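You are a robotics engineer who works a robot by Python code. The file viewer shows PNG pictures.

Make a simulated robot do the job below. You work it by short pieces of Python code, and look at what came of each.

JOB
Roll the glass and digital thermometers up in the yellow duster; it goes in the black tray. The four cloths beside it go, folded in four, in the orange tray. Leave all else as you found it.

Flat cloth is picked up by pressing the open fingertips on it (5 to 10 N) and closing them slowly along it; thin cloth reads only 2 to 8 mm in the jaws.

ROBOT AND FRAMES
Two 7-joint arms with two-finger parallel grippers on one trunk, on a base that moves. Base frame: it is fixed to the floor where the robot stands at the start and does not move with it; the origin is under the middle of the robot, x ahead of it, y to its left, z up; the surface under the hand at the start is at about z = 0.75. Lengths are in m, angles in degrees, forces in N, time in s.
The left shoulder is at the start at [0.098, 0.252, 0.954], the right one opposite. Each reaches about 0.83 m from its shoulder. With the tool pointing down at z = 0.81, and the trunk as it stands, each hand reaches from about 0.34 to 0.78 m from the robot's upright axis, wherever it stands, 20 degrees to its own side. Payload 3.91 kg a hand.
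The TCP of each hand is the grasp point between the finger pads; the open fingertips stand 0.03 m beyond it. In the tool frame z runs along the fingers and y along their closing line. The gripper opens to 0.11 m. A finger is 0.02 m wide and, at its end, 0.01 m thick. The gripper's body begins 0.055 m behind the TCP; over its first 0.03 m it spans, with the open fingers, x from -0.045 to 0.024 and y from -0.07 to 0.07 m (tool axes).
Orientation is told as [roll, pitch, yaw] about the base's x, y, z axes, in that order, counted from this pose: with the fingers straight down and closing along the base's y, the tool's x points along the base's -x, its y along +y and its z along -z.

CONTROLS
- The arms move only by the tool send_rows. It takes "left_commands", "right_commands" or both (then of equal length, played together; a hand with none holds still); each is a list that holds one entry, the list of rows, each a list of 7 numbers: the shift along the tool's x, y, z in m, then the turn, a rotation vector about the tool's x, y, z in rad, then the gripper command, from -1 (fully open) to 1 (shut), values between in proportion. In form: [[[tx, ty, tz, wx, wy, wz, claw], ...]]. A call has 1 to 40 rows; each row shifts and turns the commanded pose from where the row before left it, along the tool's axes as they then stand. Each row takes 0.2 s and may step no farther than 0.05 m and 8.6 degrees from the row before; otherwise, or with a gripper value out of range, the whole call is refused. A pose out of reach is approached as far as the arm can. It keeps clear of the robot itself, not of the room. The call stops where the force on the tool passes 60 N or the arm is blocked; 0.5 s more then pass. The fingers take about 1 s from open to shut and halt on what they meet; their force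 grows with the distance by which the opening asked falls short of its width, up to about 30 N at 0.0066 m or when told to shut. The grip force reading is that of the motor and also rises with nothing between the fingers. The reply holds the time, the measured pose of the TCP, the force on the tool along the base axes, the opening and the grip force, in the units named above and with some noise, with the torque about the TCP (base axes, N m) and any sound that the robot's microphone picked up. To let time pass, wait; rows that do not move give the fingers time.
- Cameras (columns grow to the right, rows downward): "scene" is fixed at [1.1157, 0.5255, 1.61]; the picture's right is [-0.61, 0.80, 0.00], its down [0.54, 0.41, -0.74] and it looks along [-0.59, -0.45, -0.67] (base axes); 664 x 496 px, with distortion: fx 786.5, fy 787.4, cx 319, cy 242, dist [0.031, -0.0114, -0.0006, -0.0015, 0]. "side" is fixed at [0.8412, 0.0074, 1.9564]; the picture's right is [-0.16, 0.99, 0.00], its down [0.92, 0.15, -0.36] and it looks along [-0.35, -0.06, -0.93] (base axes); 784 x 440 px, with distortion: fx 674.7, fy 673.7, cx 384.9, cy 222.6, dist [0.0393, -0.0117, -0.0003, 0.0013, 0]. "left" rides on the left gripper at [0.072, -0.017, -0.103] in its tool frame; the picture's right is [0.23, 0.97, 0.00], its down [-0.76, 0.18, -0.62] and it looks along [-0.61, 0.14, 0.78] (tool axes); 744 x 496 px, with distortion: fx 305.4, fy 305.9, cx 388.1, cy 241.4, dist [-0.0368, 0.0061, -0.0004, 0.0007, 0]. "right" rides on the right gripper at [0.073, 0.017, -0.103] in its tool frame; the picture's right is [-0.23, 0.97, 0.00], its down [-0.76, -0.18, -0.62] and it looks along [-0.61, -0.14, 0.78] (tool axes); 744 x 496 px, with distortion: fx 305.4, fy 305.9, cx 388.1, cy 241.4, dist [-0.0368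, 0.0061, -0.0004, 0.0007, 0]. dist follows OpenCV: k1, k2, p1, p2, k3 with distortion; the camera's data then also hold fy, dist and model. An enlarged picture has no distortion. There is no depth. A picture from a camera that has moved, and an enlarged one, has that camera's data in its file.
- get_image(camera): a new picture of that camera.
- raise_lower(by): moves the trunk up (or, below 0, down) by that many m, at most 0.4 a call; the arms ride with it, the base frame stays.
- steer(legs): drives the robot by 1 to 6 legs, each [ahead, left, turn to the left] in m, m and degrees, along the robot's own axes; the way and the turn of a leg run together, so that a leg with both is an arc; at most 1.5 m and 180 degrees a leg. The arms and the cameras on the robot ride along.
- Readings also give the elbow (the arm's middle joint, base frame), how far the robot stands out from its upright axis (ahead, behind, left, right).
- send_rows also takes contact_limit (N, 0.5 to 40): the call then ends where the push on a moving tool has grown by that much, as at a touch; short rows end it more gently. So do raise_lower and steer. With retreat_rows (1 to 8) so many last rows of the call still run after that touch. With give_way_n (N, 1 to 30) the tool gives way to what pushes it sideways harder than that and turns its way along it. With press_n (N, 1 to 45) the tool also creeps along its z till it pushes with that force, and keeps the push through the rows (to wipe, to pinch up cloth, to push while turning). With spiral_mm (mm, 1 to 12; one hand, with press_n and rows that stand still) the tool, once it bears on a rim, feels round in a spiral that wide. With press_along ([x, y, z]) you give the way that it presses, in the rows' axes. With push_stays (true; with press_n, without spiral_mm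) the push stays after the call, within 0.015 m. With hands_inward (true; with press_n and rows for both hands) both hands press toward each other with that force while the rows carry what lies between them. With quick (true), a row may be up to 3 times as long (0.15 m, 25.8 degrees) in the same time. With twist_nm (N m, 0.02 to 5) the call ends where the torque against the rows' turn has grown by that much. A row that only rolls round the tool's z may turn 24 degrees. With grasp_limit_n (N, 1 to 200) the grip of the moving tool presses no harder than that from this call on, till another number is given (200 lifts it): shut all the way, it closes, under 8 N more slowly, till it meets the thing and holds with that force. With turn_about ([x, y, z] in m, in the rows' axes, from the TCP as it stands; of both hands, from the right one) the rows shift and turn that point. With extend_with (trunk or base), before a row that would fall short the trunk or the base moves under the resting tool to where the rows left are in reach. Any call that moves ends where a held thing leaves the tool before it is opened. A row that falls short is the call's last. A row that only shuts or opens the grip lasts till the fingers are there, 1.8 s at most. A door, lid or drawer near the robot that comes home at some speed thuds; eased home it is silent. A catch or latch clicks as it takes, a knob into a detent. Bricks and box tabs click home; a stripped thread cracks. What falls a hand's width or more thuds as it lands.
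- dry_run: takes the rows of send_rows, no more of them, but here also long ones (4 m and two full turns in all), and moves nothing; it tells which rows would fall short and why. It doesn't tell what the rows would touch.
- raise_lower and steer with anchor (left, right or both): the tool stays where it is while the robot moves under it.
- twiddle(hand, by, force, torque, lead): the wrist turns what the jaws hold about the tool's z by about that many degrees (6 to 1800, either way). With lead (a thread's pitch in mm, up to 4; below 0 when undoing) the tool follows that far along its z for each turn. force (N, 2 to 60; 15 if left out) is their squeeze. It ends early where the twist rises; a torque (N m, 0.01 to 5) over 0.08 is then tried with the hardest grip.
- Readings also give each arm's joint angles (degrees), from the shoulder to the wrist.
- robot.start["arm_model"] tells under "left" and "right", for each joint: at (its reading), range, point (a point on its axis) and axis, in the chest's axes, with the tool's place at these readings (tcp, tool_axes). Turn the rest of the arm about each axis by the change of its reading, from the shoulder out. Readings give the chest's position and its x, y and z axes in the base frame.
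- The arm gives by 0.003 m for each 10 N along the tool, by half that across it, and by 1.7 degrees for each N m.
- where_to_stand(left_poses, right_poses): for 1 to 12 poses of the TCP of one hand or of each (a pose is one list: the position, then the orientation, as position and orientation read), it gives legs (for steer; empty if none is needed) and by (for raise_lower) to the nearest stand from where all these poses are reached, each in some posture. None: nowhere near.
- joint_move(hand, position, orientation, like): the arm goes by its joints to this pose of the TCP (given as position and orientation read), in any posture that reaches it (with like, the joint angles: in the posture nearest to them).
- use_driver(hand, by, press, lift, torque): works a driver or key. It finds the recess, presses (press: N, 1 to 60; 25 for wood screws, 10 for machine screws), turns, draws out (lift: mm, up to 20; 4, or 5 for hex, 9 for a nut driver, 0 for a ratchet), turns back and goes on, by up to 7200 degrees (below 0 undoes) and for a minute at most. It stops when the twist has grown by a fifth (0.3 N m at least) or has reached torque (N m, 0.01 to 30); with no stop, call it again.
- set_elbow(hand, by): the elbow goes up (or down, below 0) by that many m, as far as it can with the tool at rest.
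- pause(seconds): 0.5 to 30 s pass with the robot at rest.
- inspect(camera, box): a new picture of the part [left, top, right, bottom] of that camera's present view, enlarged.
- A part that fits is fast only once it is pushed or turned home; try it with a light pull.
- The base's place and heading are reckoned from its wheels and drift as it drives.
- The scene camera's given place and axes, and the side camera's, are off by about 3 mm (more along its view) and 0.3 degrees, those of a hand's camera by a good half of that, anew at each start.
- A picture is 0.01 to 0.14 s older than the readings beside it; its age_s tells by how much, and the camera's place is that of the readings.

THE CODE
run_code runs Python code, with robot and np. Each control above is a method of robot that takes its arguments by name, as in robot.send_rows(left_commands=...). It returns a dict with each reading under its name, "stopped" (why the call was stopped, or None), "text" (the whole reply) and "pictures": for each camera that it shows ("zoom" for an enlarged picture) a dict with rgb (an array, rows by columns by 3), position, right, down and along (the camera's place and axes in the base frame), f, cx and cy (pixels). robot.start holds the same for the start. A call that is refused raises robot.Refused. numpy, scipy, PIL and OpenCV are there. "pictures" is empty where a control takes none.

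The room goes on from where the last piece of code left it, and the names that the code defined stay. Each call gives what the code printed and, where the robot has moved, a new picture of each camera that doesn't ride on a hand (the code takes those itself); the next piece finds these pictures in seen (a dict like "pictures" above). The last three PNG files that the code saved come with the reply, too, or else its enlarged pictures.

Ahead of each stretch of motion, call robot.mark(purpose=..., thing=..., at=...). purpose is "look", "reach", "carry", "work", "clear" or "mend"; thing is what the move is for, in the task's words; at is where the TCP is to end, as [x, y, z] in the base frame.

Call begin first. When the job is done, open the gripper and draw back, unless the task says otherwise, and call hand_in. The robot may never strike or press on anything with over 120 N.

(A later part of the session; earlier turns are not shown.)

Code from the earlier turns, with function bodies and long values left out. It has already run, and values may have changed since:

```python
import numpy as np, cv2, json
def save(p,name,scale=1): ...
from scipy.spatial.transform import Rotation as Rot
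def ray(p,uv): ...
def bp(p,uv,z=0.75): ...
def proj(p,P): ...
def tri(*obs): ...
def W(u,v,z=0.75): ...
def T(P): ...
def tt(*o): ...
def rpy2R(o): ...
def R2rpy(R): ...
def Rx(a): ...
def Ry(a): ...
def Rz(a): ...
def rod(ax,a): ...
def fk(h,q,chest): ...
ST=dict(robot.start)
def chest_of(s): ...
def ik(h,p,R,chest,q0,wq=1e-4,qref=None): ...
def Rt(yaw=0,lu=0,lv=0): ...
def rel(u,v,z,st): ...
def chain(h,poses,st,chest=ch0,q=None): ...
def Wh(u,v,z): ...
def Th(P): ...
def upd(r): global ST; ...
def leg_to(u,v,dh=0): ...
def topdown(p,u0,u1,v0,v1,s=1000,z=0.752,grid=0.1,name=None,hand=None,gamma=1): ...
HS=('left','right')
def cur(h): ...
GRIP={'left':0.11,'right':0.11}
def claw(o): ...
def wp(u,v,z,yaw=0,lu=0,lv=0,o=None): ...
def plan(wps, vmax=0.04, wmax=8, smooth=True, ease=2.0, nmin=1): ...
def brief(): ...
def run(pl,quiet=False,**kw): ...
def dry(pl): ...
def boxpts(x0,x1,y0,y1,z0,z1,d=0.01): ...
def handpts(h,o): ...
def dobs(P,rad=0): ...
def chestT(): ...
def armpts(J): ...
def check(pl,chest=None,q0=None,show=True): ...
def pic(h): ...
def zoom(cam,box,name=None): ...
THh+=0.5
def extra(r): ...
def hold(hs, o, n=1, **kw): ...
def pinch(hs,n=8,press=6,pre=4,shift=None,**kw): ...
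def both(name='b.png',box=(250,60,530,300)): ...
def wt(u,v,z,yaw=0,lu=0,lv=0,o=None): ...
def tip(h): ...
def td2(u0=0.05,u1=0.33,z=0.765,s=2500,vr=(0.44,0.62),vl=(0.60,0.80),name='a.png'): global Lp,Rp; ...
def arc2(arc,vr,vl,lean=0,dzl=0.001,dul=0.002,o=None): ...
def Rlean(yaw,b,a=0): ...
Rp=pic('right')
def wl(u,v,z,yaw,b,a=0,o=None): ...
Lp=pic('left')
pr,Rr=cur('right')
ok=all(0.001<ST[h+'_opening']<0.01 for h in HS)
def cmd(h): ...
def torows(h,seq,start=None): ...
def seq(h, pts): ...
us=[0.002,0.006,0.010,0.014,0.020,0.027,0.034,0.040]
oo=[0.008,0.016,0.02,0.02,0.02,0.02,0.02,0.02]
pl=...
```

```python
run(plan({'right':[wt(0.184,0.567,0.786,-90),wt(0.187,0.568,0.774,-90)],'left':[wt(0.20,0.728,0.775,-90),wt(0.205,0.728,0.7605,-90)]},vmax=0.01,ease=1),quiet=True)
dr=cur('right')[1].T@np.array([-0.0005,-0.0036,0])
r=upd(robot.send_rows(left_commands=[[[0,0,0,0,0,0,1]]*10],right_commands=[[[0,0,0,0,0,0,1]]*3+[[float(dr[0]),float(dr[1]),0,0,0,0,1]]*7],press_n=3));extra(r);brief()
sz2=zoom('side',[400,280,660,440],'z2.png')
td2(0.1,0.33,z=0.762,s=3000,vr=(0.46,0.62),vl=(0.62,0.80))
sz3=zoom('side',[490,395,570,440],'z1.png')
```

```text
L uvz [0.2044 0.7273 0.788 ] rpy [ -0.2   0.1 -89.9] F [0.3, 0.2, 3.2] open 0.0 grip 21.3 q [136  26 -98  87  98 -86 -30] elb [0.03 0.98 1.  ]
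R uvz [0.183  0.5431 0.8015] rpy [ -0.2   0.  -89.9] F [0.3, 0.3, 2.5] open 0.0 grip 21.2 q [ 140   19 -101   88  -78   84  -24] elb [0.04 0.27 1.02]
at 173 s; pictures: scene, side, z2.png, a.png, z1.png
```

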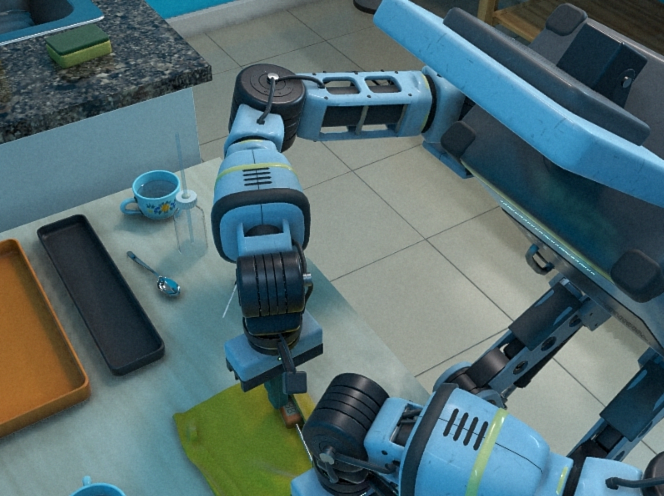

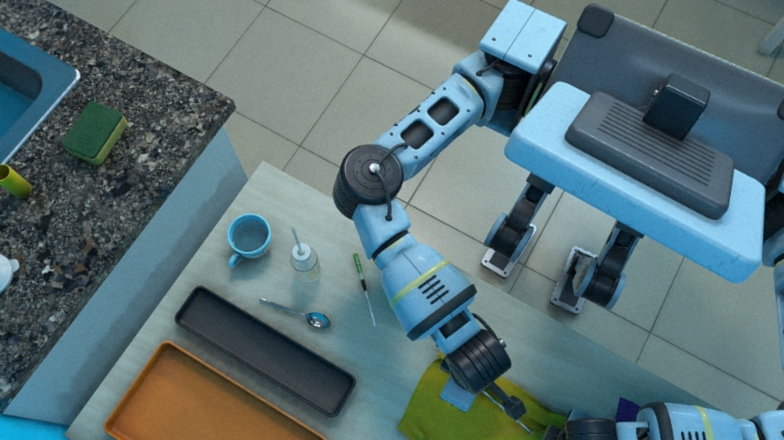

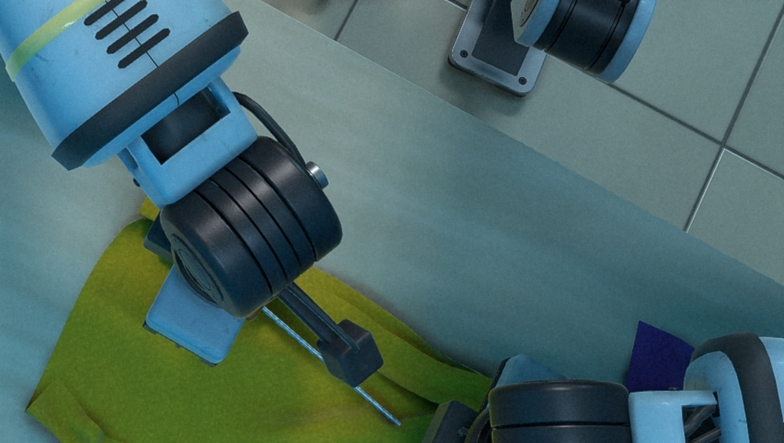

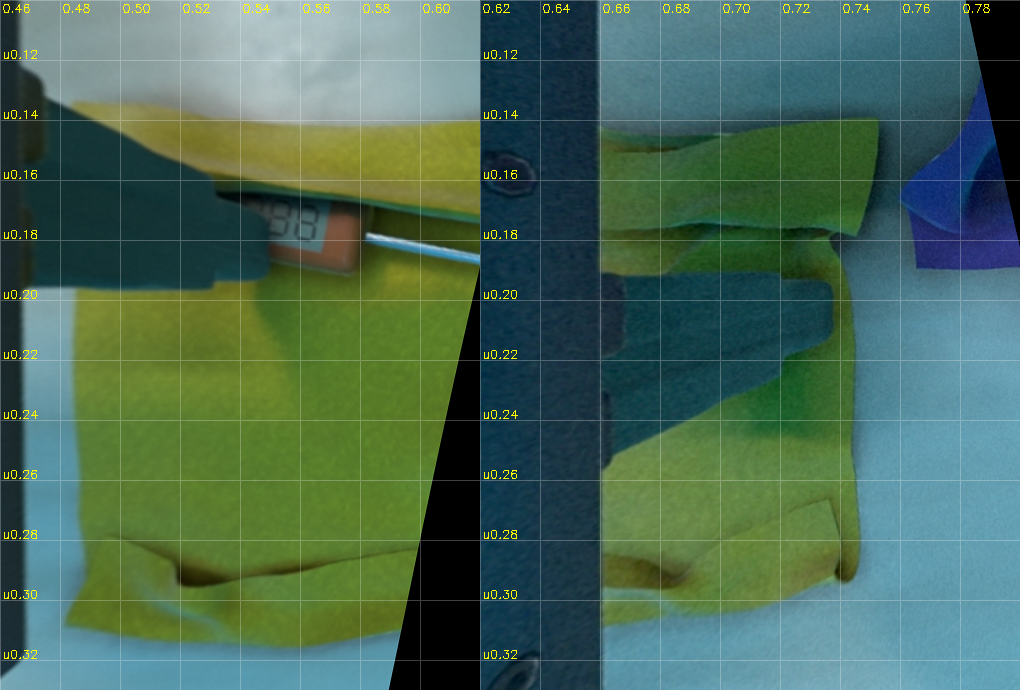

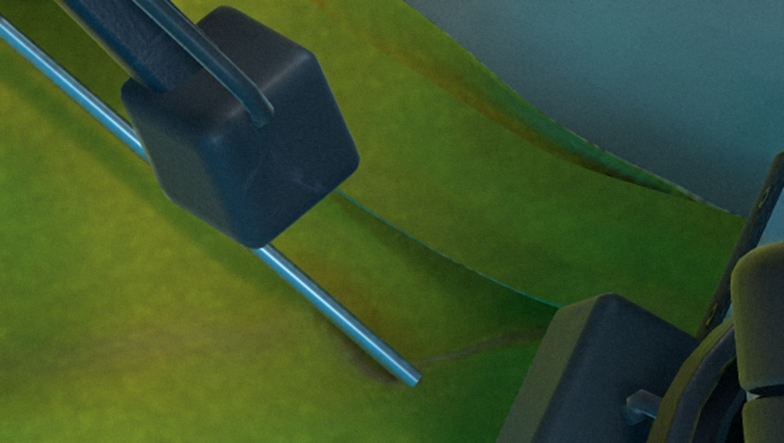

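```python
a=T(bp(sz3,[(418,381),(262,248),(0,25)],0.767));print(a)
print(Th(bp(Rp,proj(Rp,Wh(0.179,0.582,0.762)),0.763)))
sz4=zoom('side',[518,422,548,440],'z1.png')
zr=zoom('right',[330,0,450,190],'z2.png')
sc=zoom('scene',[250,380,340,470],'z3.png')
```

```text
[[0.2007 0.6825 0.767 ]
 [0.1943 0.6498 0.767 ]
 [0.1834 0.5937 0.767 ]]
[[0.1792 0.5822 0.763 ]]
at 173 s; pictures: z1.png, z2.png, z3.png
```

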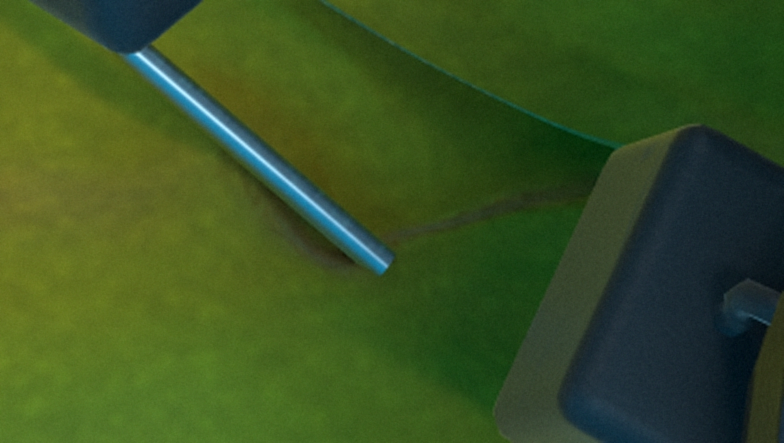

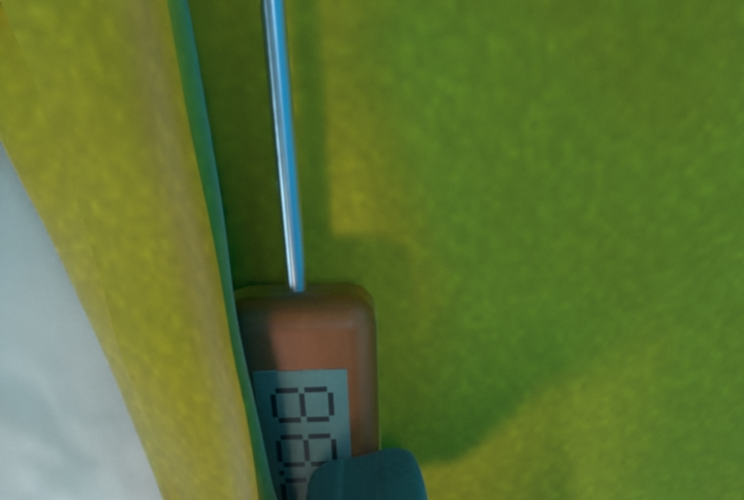

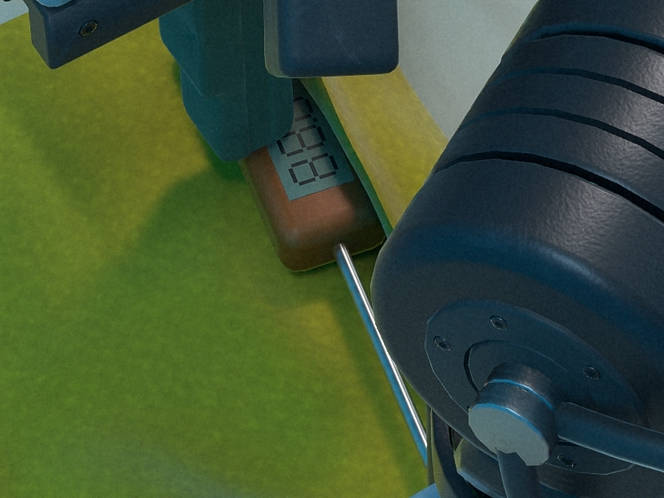

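```python
robot.mark(purpose='mend',thing='digital thermometer: centre it in the fold',at=list(Wh(0.195,0.657,0.79)))
pl=plan({'right':[wt(0.185,0.542,0.795,-90,o=0.0),wt(0.25,0.52,0.81,-90,o=0.02),wt(0.31,0.505,0.79,-90,o=0.03)],
         'left':[wt(0.204,0.727,0.778,-90,o=0.0),wt(0.2,0.70,0.79,-95,o=0.018),wt(0.195,0.657,0.782,-102,o=0.018)]},vmax=0.02)
check(pl);run(pl)
td2(0.1,0.33,z=0.764,s=3000,vr=(0.46,0.62),vl=(0.58,0.76))
```

```text
right hand {} arm {'straw': 0.074} zmin 0.778 ikerr 0.0000 qmin [ 137.    7. -101.   45.  -78.   84.  -53.] qmax [142.  19. -99.  87. -76.  90. -24.]
left hand {} arm {} zmin 0.763 ikerr 0.0000 qmin [137.  16. -98.  82.  98. -89. -36.] qmax [139.  26. -96.  87. 100. -86. -30.]
hand-hand 0.045
rows 10 t 175.6
L uvz [0.1953 0.6576 0.8119] rpy [  -0.1    0.1 -101.8] F [0.3, 0.4, 0.0] open 0.0179 grip 0.0 q [138  16 -96  82 100 -88 -36] elb [0.04 0.93 1.01]
R uvz [0.31   0.5047 0.8195] rpy [  0.    0.2 -89.8] F [-0.1, 0.0, 0.1] open 0.03 grip 0.0 q [137   8 -99  46 -78  90 -53] elb [0.05 0.34 1.  ]
at 176 s; pictures: scene, side, a.png
```

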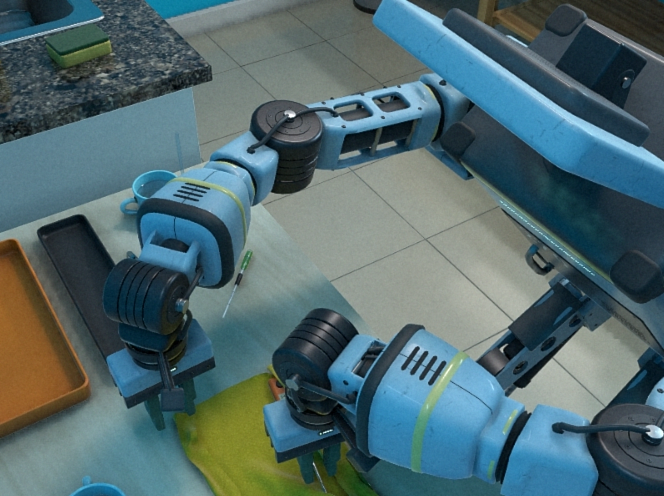

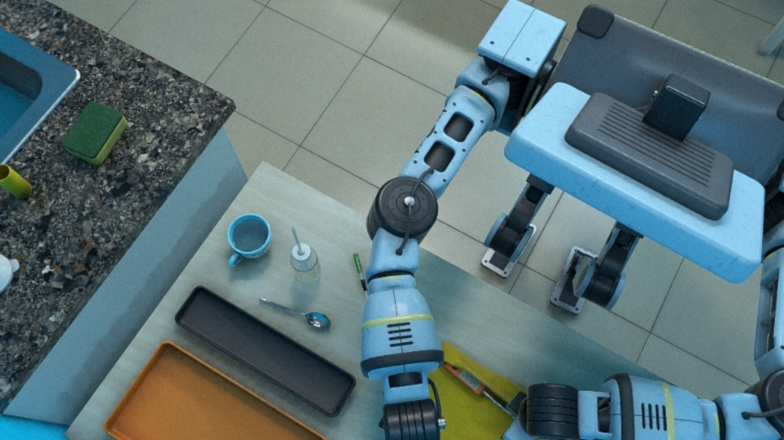

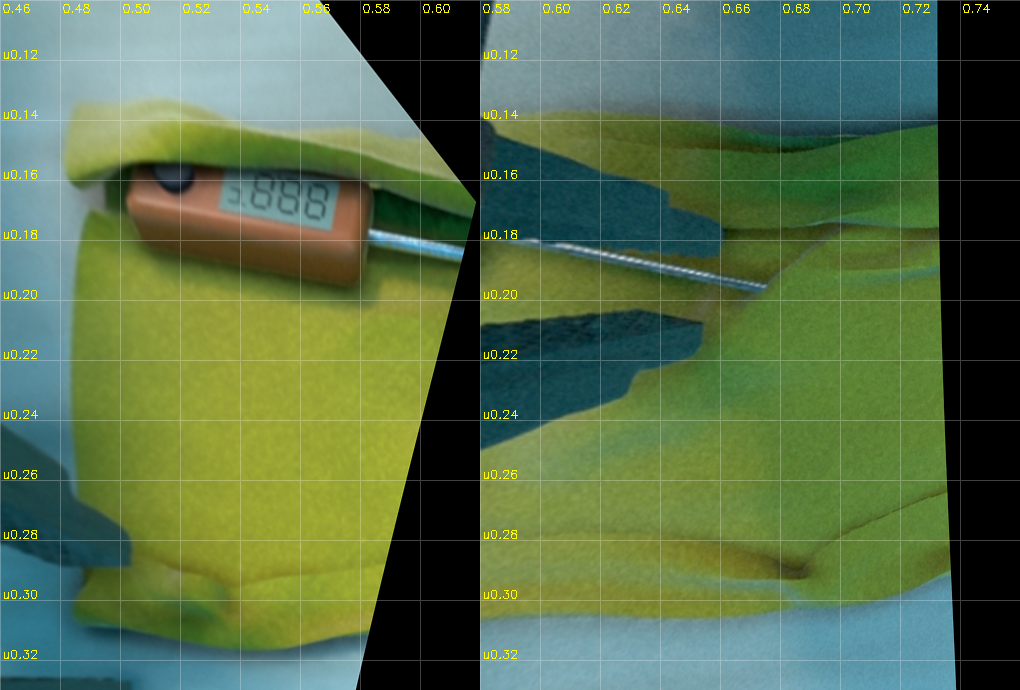

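```python
uv=proj(Lp,Wh(0.196,0.676,0.764))[0];print(uv)
zl=zoom('left',[uv[0]-60,uv[1]-40,uv[0]+60,uv[1]+40],'z1.png')
sc=zoom('scene',[295,455,355,496],'z2.png')
```

```text
[391.2649 141.2133]
at 176 s; pictures: z1.png, z2.png
```

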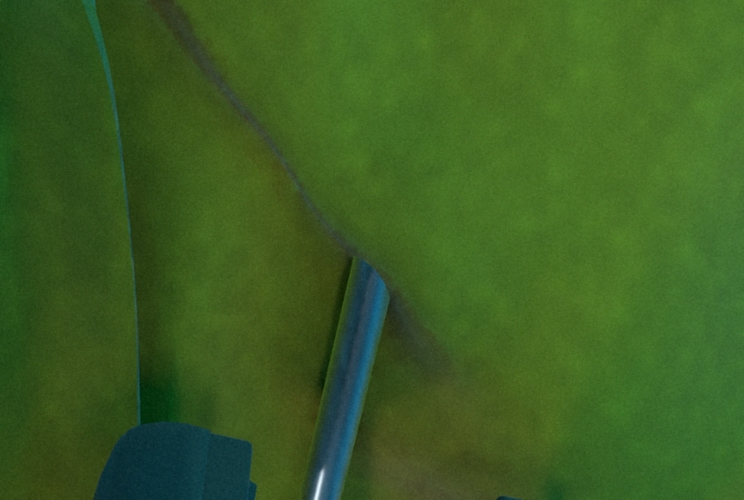

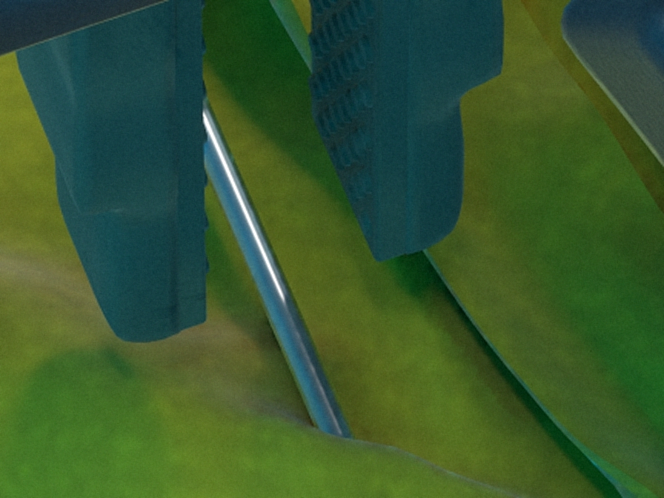

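```python
robot.mark(purpose='mend',thing='probe of the digital thermometer',at=list(Wh(0.183,0.60,0.79)))
pl=plan({'left':[wt(0.20,0.69,0.788,-96,0,15,0.0),wt(0.203,0.712,0.778,-90,0,30,0.0),wt(0.203,0.712,0.7705,-90,0,30,0.0)],
         'right':[wt(0.27,0.52,0.80,-92,o=0.012),wt(0.20,0.575,0.80,-99,o=0.011),wt(0.184,0.598,0.783,-101,o=0.011)]},vmax=0.02)
check(pl);dry(pl);run(pl)
Rp=pic('right')
topdown(Rp,0.13,0.24,0.54,0.70,s=5000,grid=0.01,z=0.7645,name='b.png')
both(box=(270,30,510,250),name='a.png')
```

```text
left hand {} arm {} zmin 0.765 ikerr 0.0000 qmin [126.  18. -95.  83. 100. -87. -40.] qmax [137.  39. -86.  92. 108. -69. -36.]
right hand {} arm {} zmin 0.783 ikerr 0.0000 qmin [137.   8. -99.  48. -78.  85. -51.] qmax [141.  14. -98.  80. -76.  90. -11.]
hand-hand 0.039
dry 11 every row is in reach
rows 11 t 178.1
L uvz [0.2031 0.7268 0.7958] rpy [  0.2 -30.3 -90.4] F [0.9, 0.4, 0.9] open 0.0 grip 23.6 q [126  40 -86  92 107 -69 -41] elb [-0.01  1.05  0.95]
R uvz [0.1853 0.5987 0.8122] rpy [   0.3   -0.2 -101. ] F [-0.2, 0.0, -0.2] open 0.012 grip 0.0 q [ 141   10 -100   80  -77   85  -11] elb [0.04 0.33 1.02]
at 178 s; pictures: scene, side, b.png, a.png
```

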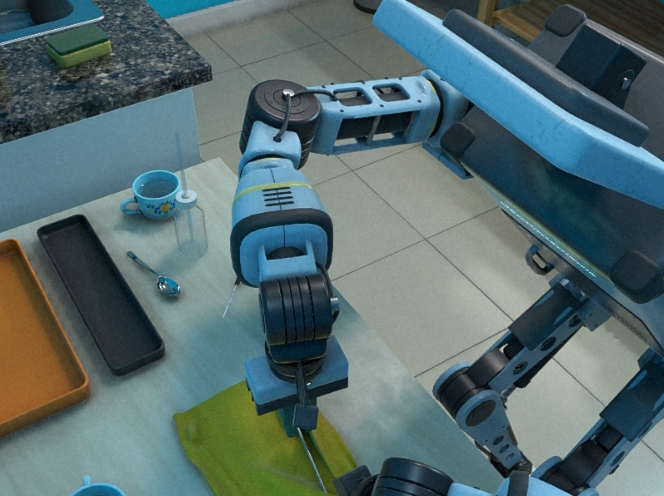

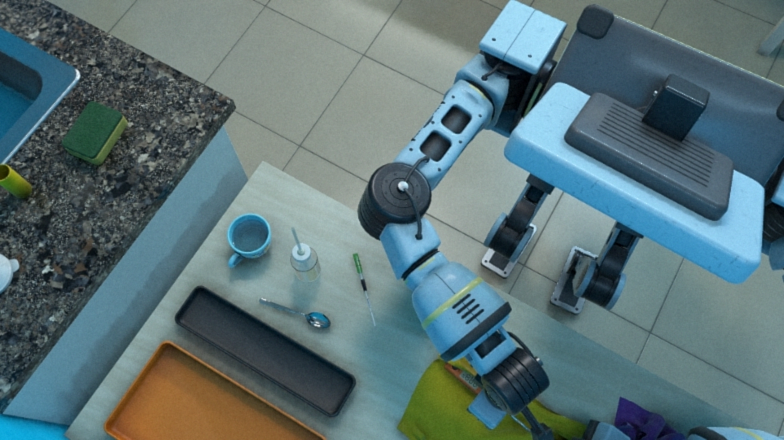

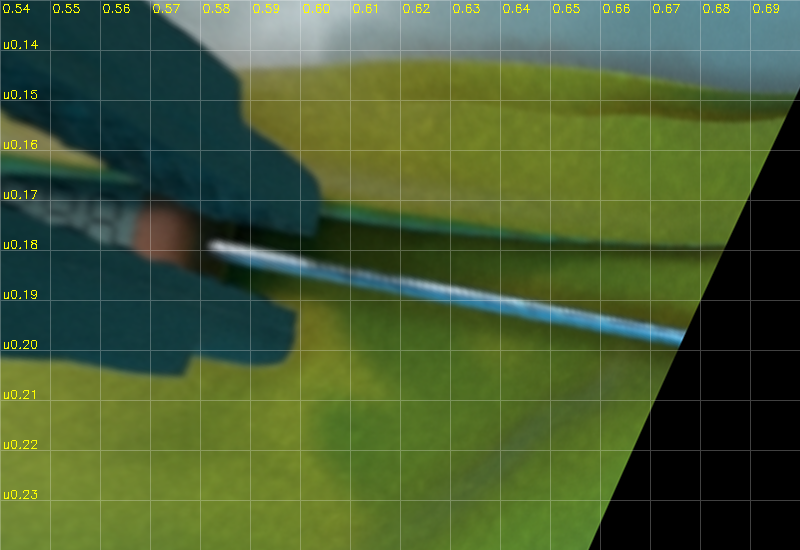

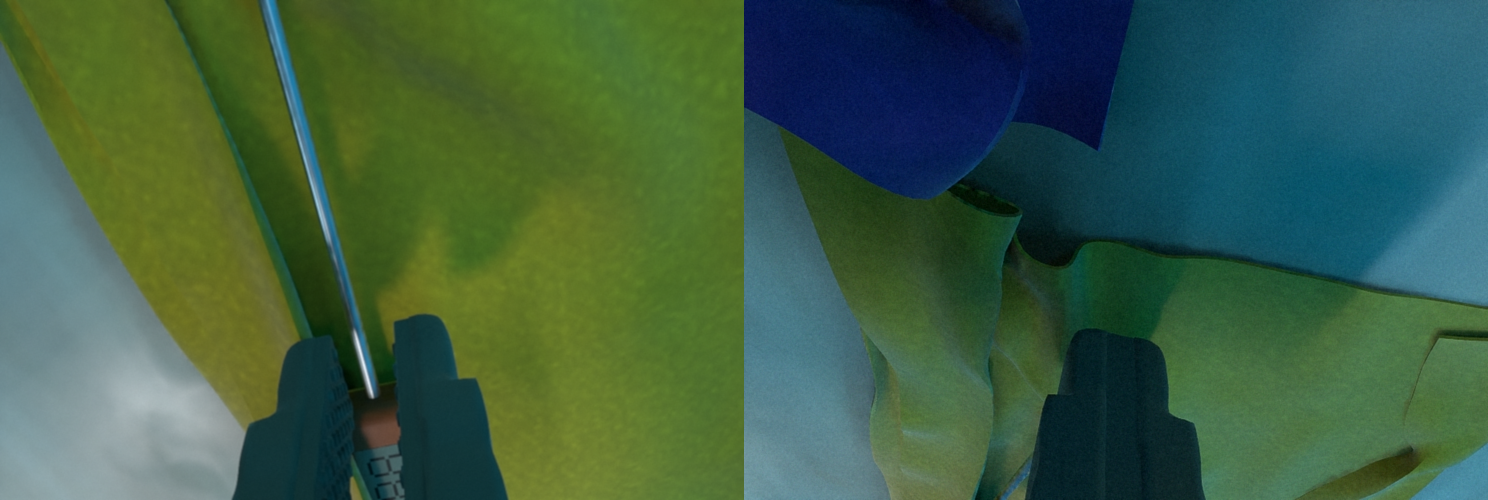

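```python
run(plan({'right':[wt(0.1848,0.598,0.7595,-101)],'left':[wt(0.203,0.711,0.7645,-90,0,30)]},vmax=0.008,ease=1),quiet=True)
Rl=cur('left')[1];al=Rl.T@np.array([0,0,-1.])
r=upd(robot.send_rows(left_commands=[[[0,0,0,0,0,0,1]]*4],press_n=5,press_along=[float(x) for x in al],push_stays=True));extra(r)
run({'right':[wt(0.1838,0.598,0.7595,-101,o=0.006),wt(0.183,0.598,0.7595,-101,o=0.0),wt(0.183,0.598,0.7595,-101,o=0.0),wt(0.183,0.598,0.7595,-101,o=0.0)]},grasp_limit_n=20)
pl=plan({'right':[wt(0.180,0.583,0.7605,-101)]},vmax=0.003,ease=0)
run(pl)
sc=zoom('scene',[280,420,370,496],'z2.png')
sz3=zoom('side',[490,395,570,440],'z1.png')
zl=zoom('left',[290,130,440,260],'z3.png')
```

```text
rows 4 t 181.4
L uvz [0.2033 0.7257 0.7893] rpy [ -0.2 -30.1 -89.7] F [0.5, 0.7, 5.0] open 0.0 grip 23.1 q [125  39 -86  92 107 -69 -40] elb [-0.01  1.05  0.94]
R uvz [0.1826 0.5981 0.7896] rpy [   0.3   -0.1 -101. ] F [-0.3, 0.1, 0.1] open 0.0028 grip 18.7 q [ 139   11 -101   82  -78   83  -10] elb [0.05 0.32 1.01]
rows 6 t 182.9
L uvz [0.2033 0.7248 0.7892] rpy [ -0.2 -30.3 -89.7] F [-0.5, -1.9, 4.9] open 0.0 grip 23.6 q [125  39 -86  92 107 -68 -40] elb [-0.01  1.05  0.94]
R uvz [0.1803 0.5834 0.7895] rpy [  -0.2    0.3 -101. ] F [1.7, 3.2, 0.1] open 0.0028 grip 19.0 q [ 139   13 -101   84  -78   83  -10] elb [0.04 0.31 1.01]
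at 183 s; pictures: scene, side, z2.png, z1.png, z3.png
```

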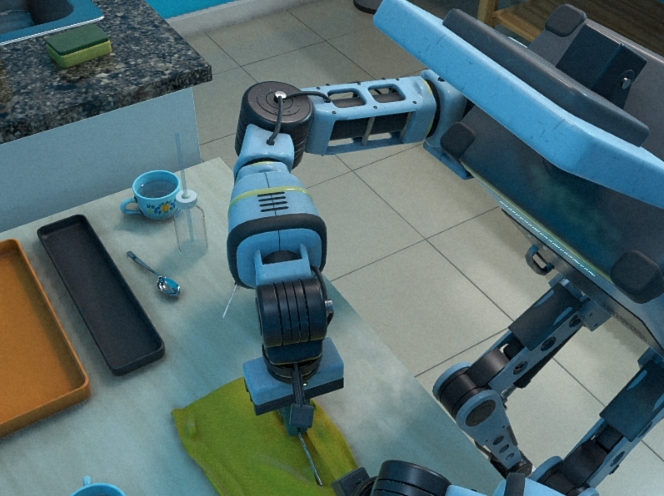

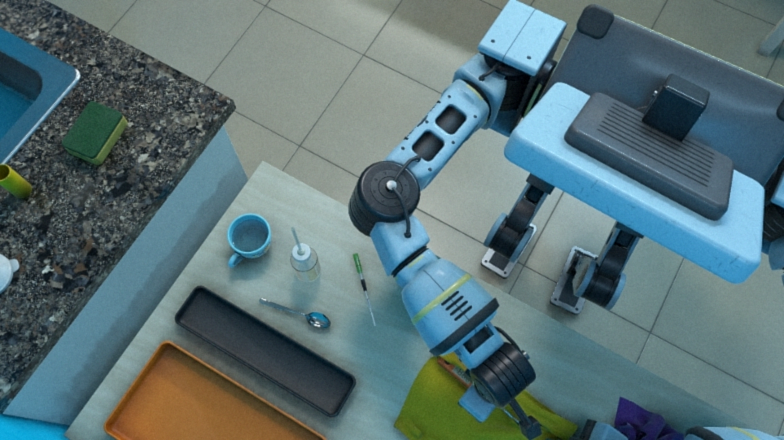

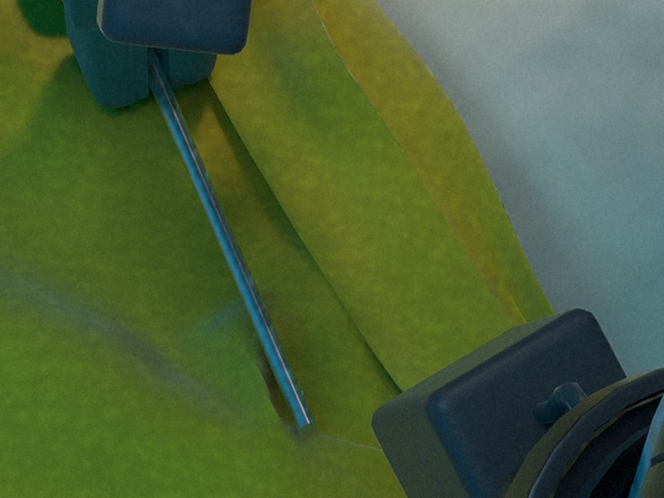

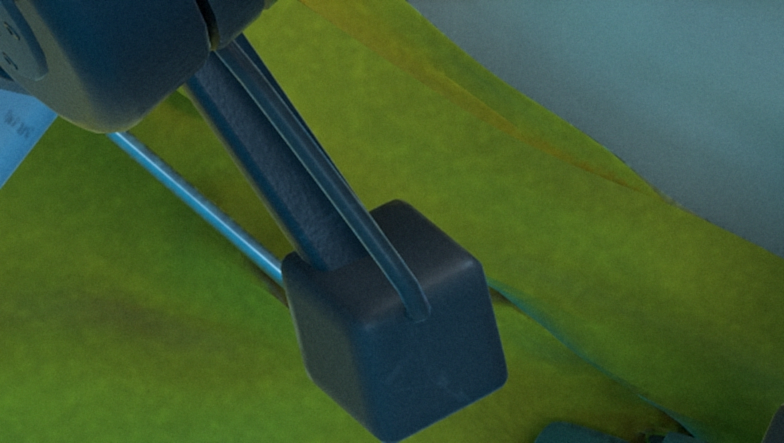

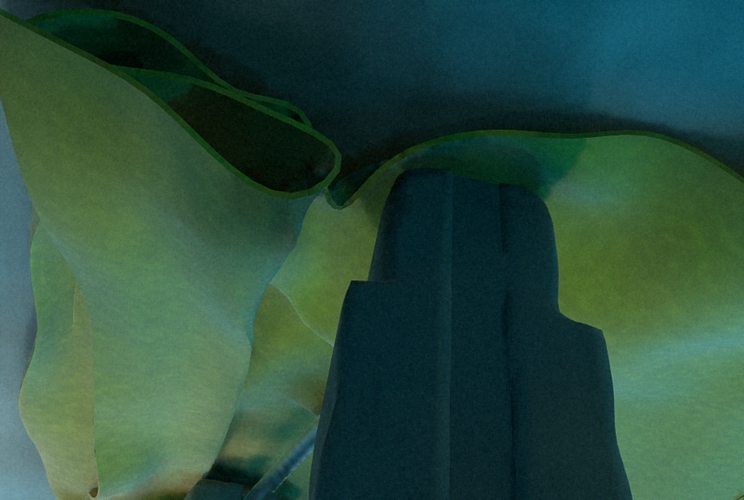

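```python
Rl=cur('left')[1];al=Rl.T@np.array([0,0,-1.])
r=upd(robot.send_rows(left_commands=[[[0,0,0,0,0,0,1]]*5],press_n=20,press_along=[float(x) for x in al],push_stays=True));extra(r)
brief()
Rr=cur('right')[1];d=Rr.T@np.array([-0.19,-0.98,0])*0.002
for i in range(4):
    r=upd(robot.send_rows(right_commands=[[[float(d[0]),float(d[1]),0,0,0,0,1]]*2]));extra(r)
    F=np.array(ST['right_wrist_force']);print(i,tip('right'),F,ST['left_wrist_force'])
    if np.hypot(*F[:2])<1.5 or np.hypot(*F[:2])>12: break
sc=zoom('scene',[280,420,370,496],'z2.png')
```

```text
L uvz [0.2031 0.725  0.7888] rpy [  0.3 -30.9 -89.9] F [-0.9, -0.5, 20.9] open 0.0 grip 23.7 q [125  40 -86  92 107 -68 -40] elb [-0.01  1.05  0.94]
R uvz [0.1794 0.5834 0.7898] rpy [  -0.1    0.4 -101. ] F [2.0, 3.3, 0.1] open 0.0028 grip 19.2 q [ 139   13 -101   84  -78   83  -10] elb [0.04 0.31 1.01]
0 [0.1784 0.5816 0.7602] [3.5 6.6 0.1] [-1.5, -1.8, 20.5]
1 [0.1776 0.5786 0.76  ] [4.9 8.9 0.1] [-2.8, -4.5, 19.9]
2 [0.1773 0.5758 0.7601] [ 6.6 11.7  0.2] [-3.5, -8.0, 19.8]
at 187 s; pictures: scene, side, z2.png
```

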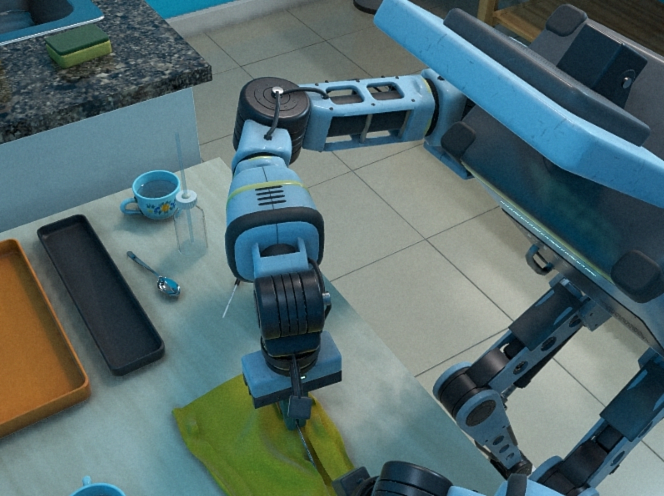

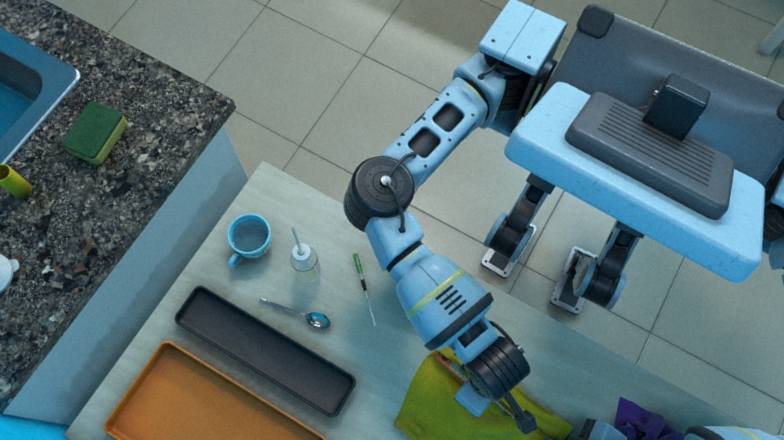

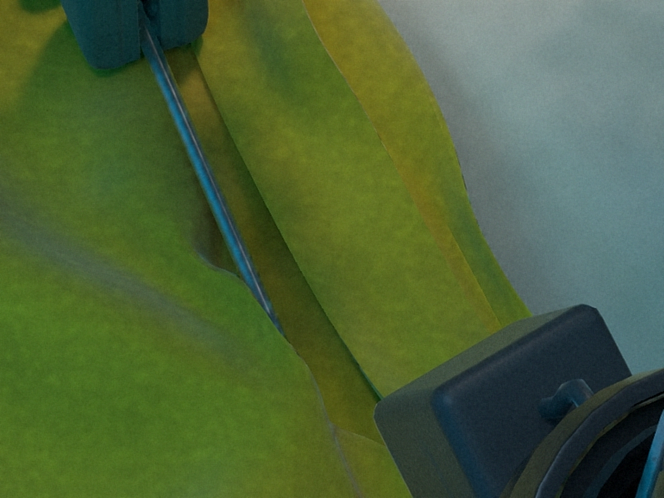

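```python
Rl=cur('left')[1];al=Rl.T@np.array([0,0,-1.])
r=upd(robot.send_rows(left_commands=[[[0,0,0,0,0,0,1]]*4],press_n=35,press_along=[float(x) for x in al],push_stays=True));extra(r)
brief()
for i in range(5):
    r=upd(robot.send_rows(right_commands=[[[float(d[0]),float(d[1]),0,0,0,0,1]]*2]));extra(r)
    F=np.array(ST['right_wrist_force']);print(i,tip('right'),F,ST['left_wrist_force'])
    if np.hypot(*F[:2])<3 or np.hypot(*F[:2])>23: break
sc=zoom('scene',[280,420,370,496],'z2.png')
sz3=zoom('side',[470,385,570,440],'z1.png')
```

```text
L uvz [0.2024 0.7226 0.7888] rpy [  0.6 -31.7 -90.3] F [-5.2, -4.5, 35.7] open 0.0 grip 23.9 q [124  39 -85  92 107 -67 -41] elb [-0.01  1.05  0.94]
R uvz [0.1765 0.575  0.7906] rpy [   0.     1.1 -100.9] F [6.7, 11.8, 0.3] open 0.0028 grip 19.2 q [ 139   15 -101   86  -79   82  -10] elb [0.04 0.3  1.01]
0 [0.1757 0.573  0.7609] [ 7.7 13.2  0.1] [-5.3, -5.2, 35.2]
1 [0.1747 0.57   0.7616] [ 8.5 14.5 -1.5] [-5.6, -6.6, 35.0]
2 [0.1746 0.5667 0.7615] [ 9.5 17.  -1.7] [-6.1, -9.2, 34.5]
3 [0.1733 0.5645 0.7615] [11.5 19.6 -1.8] [-7.2, -12.4, 34.1]
4 [0.174  0.5521 0.76  ] [-0.4  0.3  1.2] [-3.2, -6.6, 34.1]
at 193 s; pictures: scene, side, z2.png, z1.png
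```

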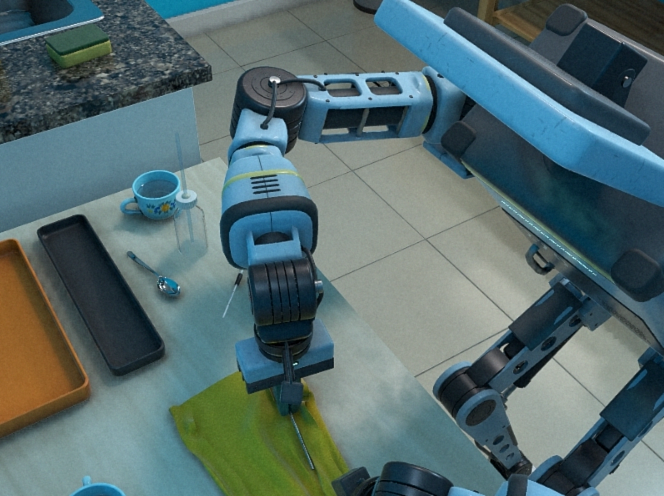

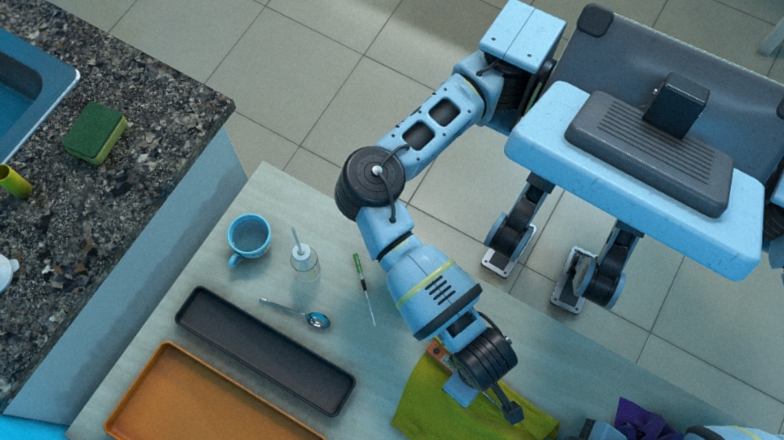

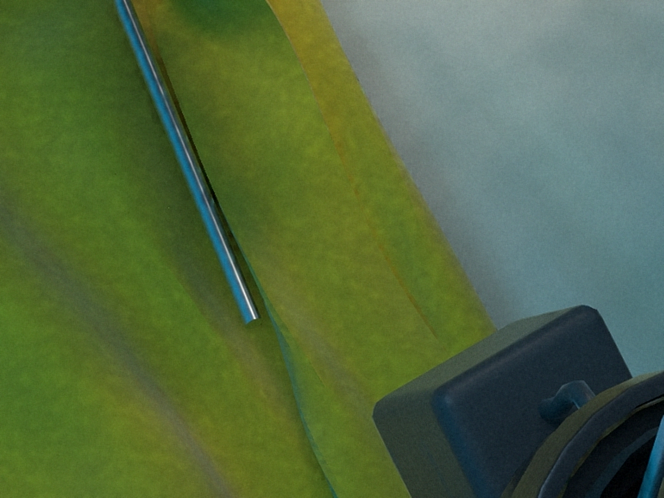

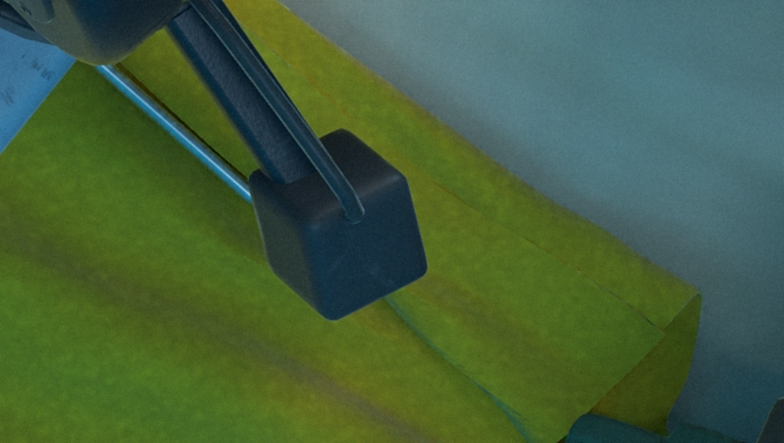

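```python
robot.mark(purpose='clear',thing='yellow duster',at=list(Wh(0.24,0.72,0.85)))
run(plan({'left':[wt(0.203,0.711,0.785,-90,0,26,0.0),wt(0.235,0.70,0.825,-90,0,10,0.03)]},vmax=0.02,wmax=7))
td2(0.1,0.35,z=0.760,s=2800,vr=(0.43,0.66),vl=(0.58,0.78))
sz2=zoom('side',[380,300,620,440],'z1.png')
sc=zoom('scene',[160,350,380,496],'z2.png')
```

```text
rows 6 t 194.4
L uvz [0.2354 0.7076 0.8435] rpy [ -0.7  -8.  -90. ] F [0.3, 0.6, 0.3] open 0.03 grip 0.0 q [137  23 -91  76 103 -88 -36] elb [0.03 0.96 1.  ]
R uvz [0.1758 0.5525 0.7891] rpy [  -0.1    0.3 -101.3] F [-0.1, 0.0, 1.1] open 0.0028 grip 18.6 q [ 140   18 -102   89  -78   82  -10] elb [0.04 0.28 1.01]
at 194 s; pictures: scene, side, a.png, z1.png, z2.png
```

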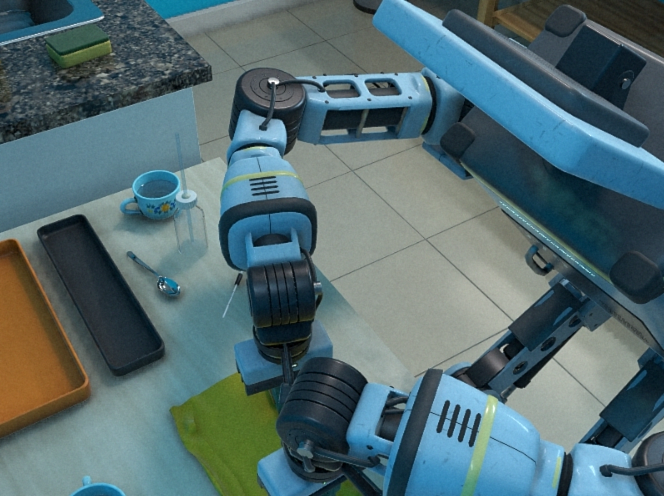

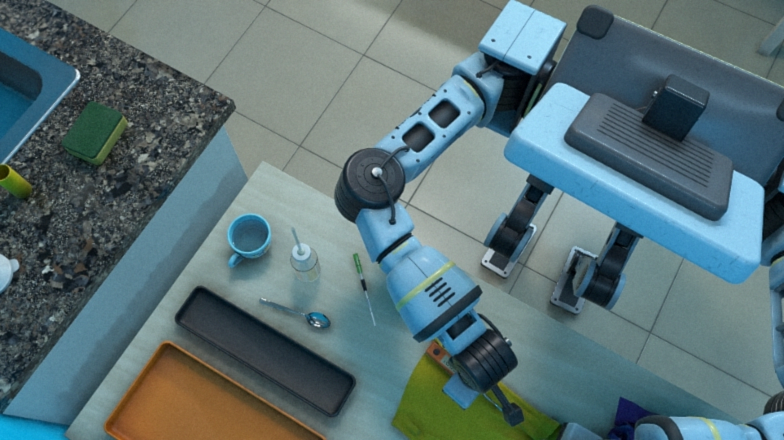

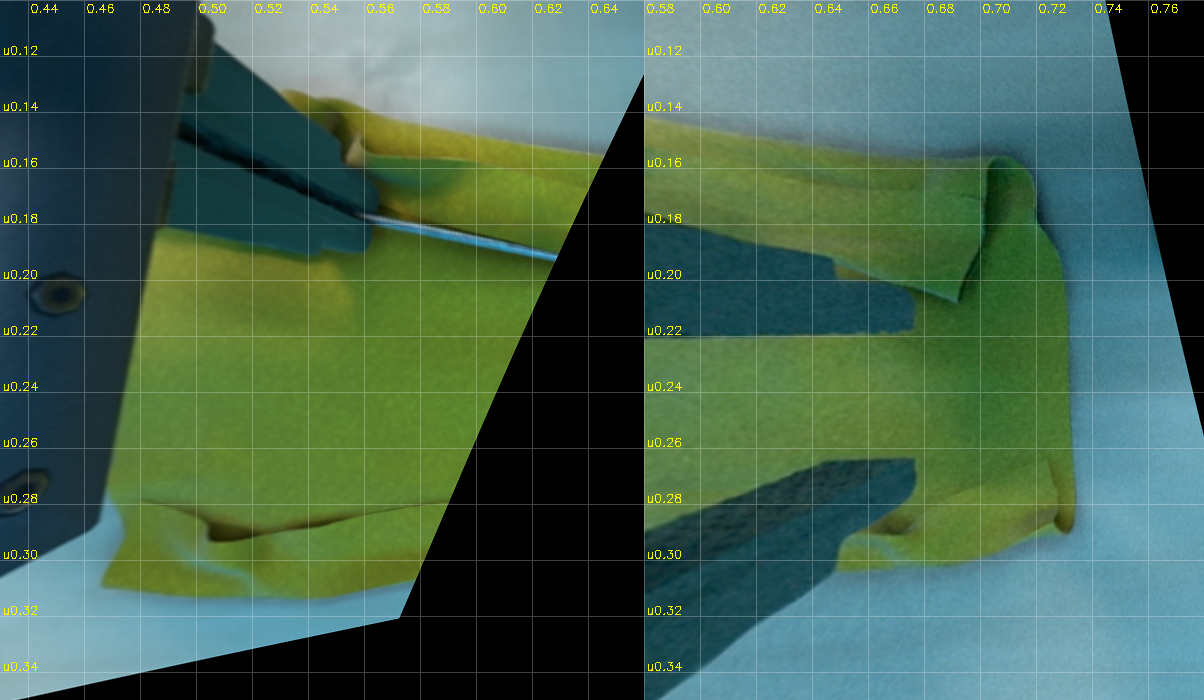

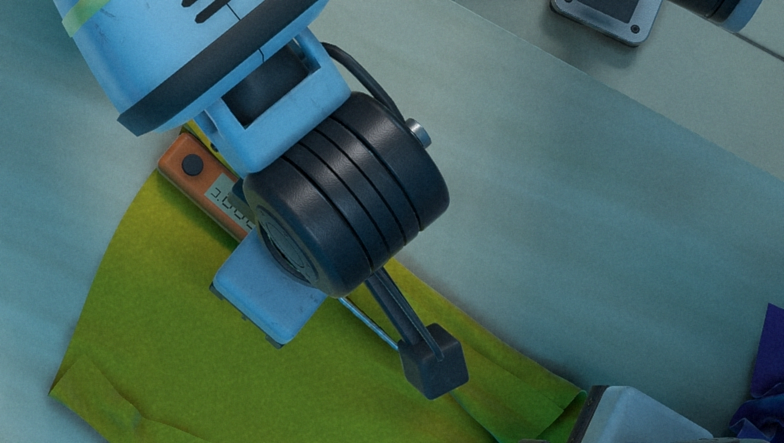

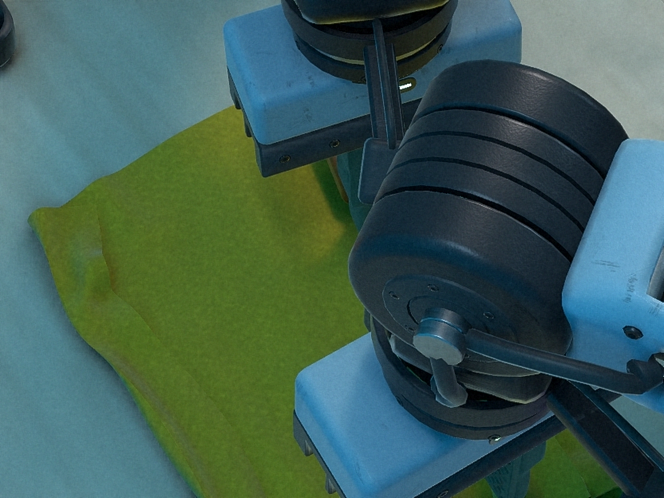

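```python
robot.mark(purpose='carry',thing='digital thermometer',at=list(Wh(0.204,0.603,0.79)))
pl=plan({'right':[wt(0.180,0.553,0.772,-101),wt(0.198,0.582,0.776,-97),wt(0.205,0.603,0.768,-95),wt(0.205,0.603,0.7605,-95)],
         'left':[wt(0.23,0.72,0.82,-90,0,8),wt(0.21,0.745,0.825,-90,0,8),wt(0.20,0.755,0.825,-90,0,8),wt(0.20,0.755,0.825,-90,0,8)]},vmax=0.01)
check(pl);run(pl)
p,R=cur('right')
run({'right':[(p+[0,0,0.0005],R,0.012),(p+[0,0,0.001],R,0.012),(p+[0,0,0.003],R,0.012)]},quiet=True,grasp_limit_n=200)
robot.mark(purpose='reach',thing='near flap of the yellow duster',at=list(Wh(0.15,0.49,0.79)))
pl=plan({'right':[wt(0.205,0.60,0.79,-95,o=0.02),wt(0.18,0.53,0.82,-92,o=0.04),wt(0.155,0.48,0.82,-90,o=0.05)],
         'left':[wt(0.19,0.74,0.822,-90,0,5,0.04),wt(0.18,0.71,0.82,-90,0,2,0.05),wt(0.175,0.68,0.82,-90,0,0,0.05)]},vmax=0.025)
check(pl);run(pl)
td2(0.09,0.35,z=0.762,s=2800,vr=(0.42,0.60),vl=(0.58,0.78))
sz2=zoom('side',[380,300,620,440],'z1.png')
both(box=(260,0,520,230))
```

```text
right hand {} arm {'straw': 0.073} zmin 0.760 ikerr 0.0000 qmin [ 138.    8. -102.   74.  -78.   82.  -20.] qmax [ 141.   18. -100.   89.  -77.   85.  -10.]
left hand {} arm {} zmin 0.813 ikerr 0.0000 qmin [137.  23. -91.  77. 103. -89. -36.] qmax [139.  34. -91.  90. 103. -88. -34.]
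hand-hand 0.025
rows 11 t 197.6
L uvz [0.2009 0.7587 0.8537] rpy [ -0.2  -8.2 -90. ] F [0.3, 0.4, 0.4] open 0.03 grip 0.0 q [138  34 -90  90 103 -89 -34] elb [0.01 1.02 1.  ]
R uvz [0.203  0.6017 0.7903] rpy [  0.   -0.2 -95. ] F [-0.1, 0.2, 0.5] open 0.0028 grip 19.0 q [ 138    8 -100   75  -78   84  -20] elb [0.05 0.34 1.01]
right hand {} arm {'straw': 0.079} zmin 0.770 ikerr 0.0000 qmin [ 139.    8. -100.   74.  -78.   85.  -24.] qmax [145.  31. -98.  99. -75.  89. -20.]
left hand {} arm {} zmin 0.820 ikerr 0.0000 qmin [138.  21. -92.  89. 101. -92. -33.] qmax [140.  34. -90.  92. 103. -90. -22.]
hand-hand 0.008
rows 9 t 200.9
L uvz [0.1742 0.6808 0.85  ] rpy [  0.2  -0.2 -90. ] F [0.3, 0.4, 0.2] open 0.051 grip 0.1 q [141  22 -93  90 102 -92 -22] elb [0.03 0.95 1.02]
R uvz [0.1554 0.4798 0.8495] rpy [  0.2   0.1 -90.2] F [-0.2, 0.3, 0.1] open 0.0487 grip 0.0 q [145  31 -98  99 -76  88 -23] elb [0.01 0.21 1.04]
at 201 s; pictures: scene, side, a.png, z1.png, b.png
```

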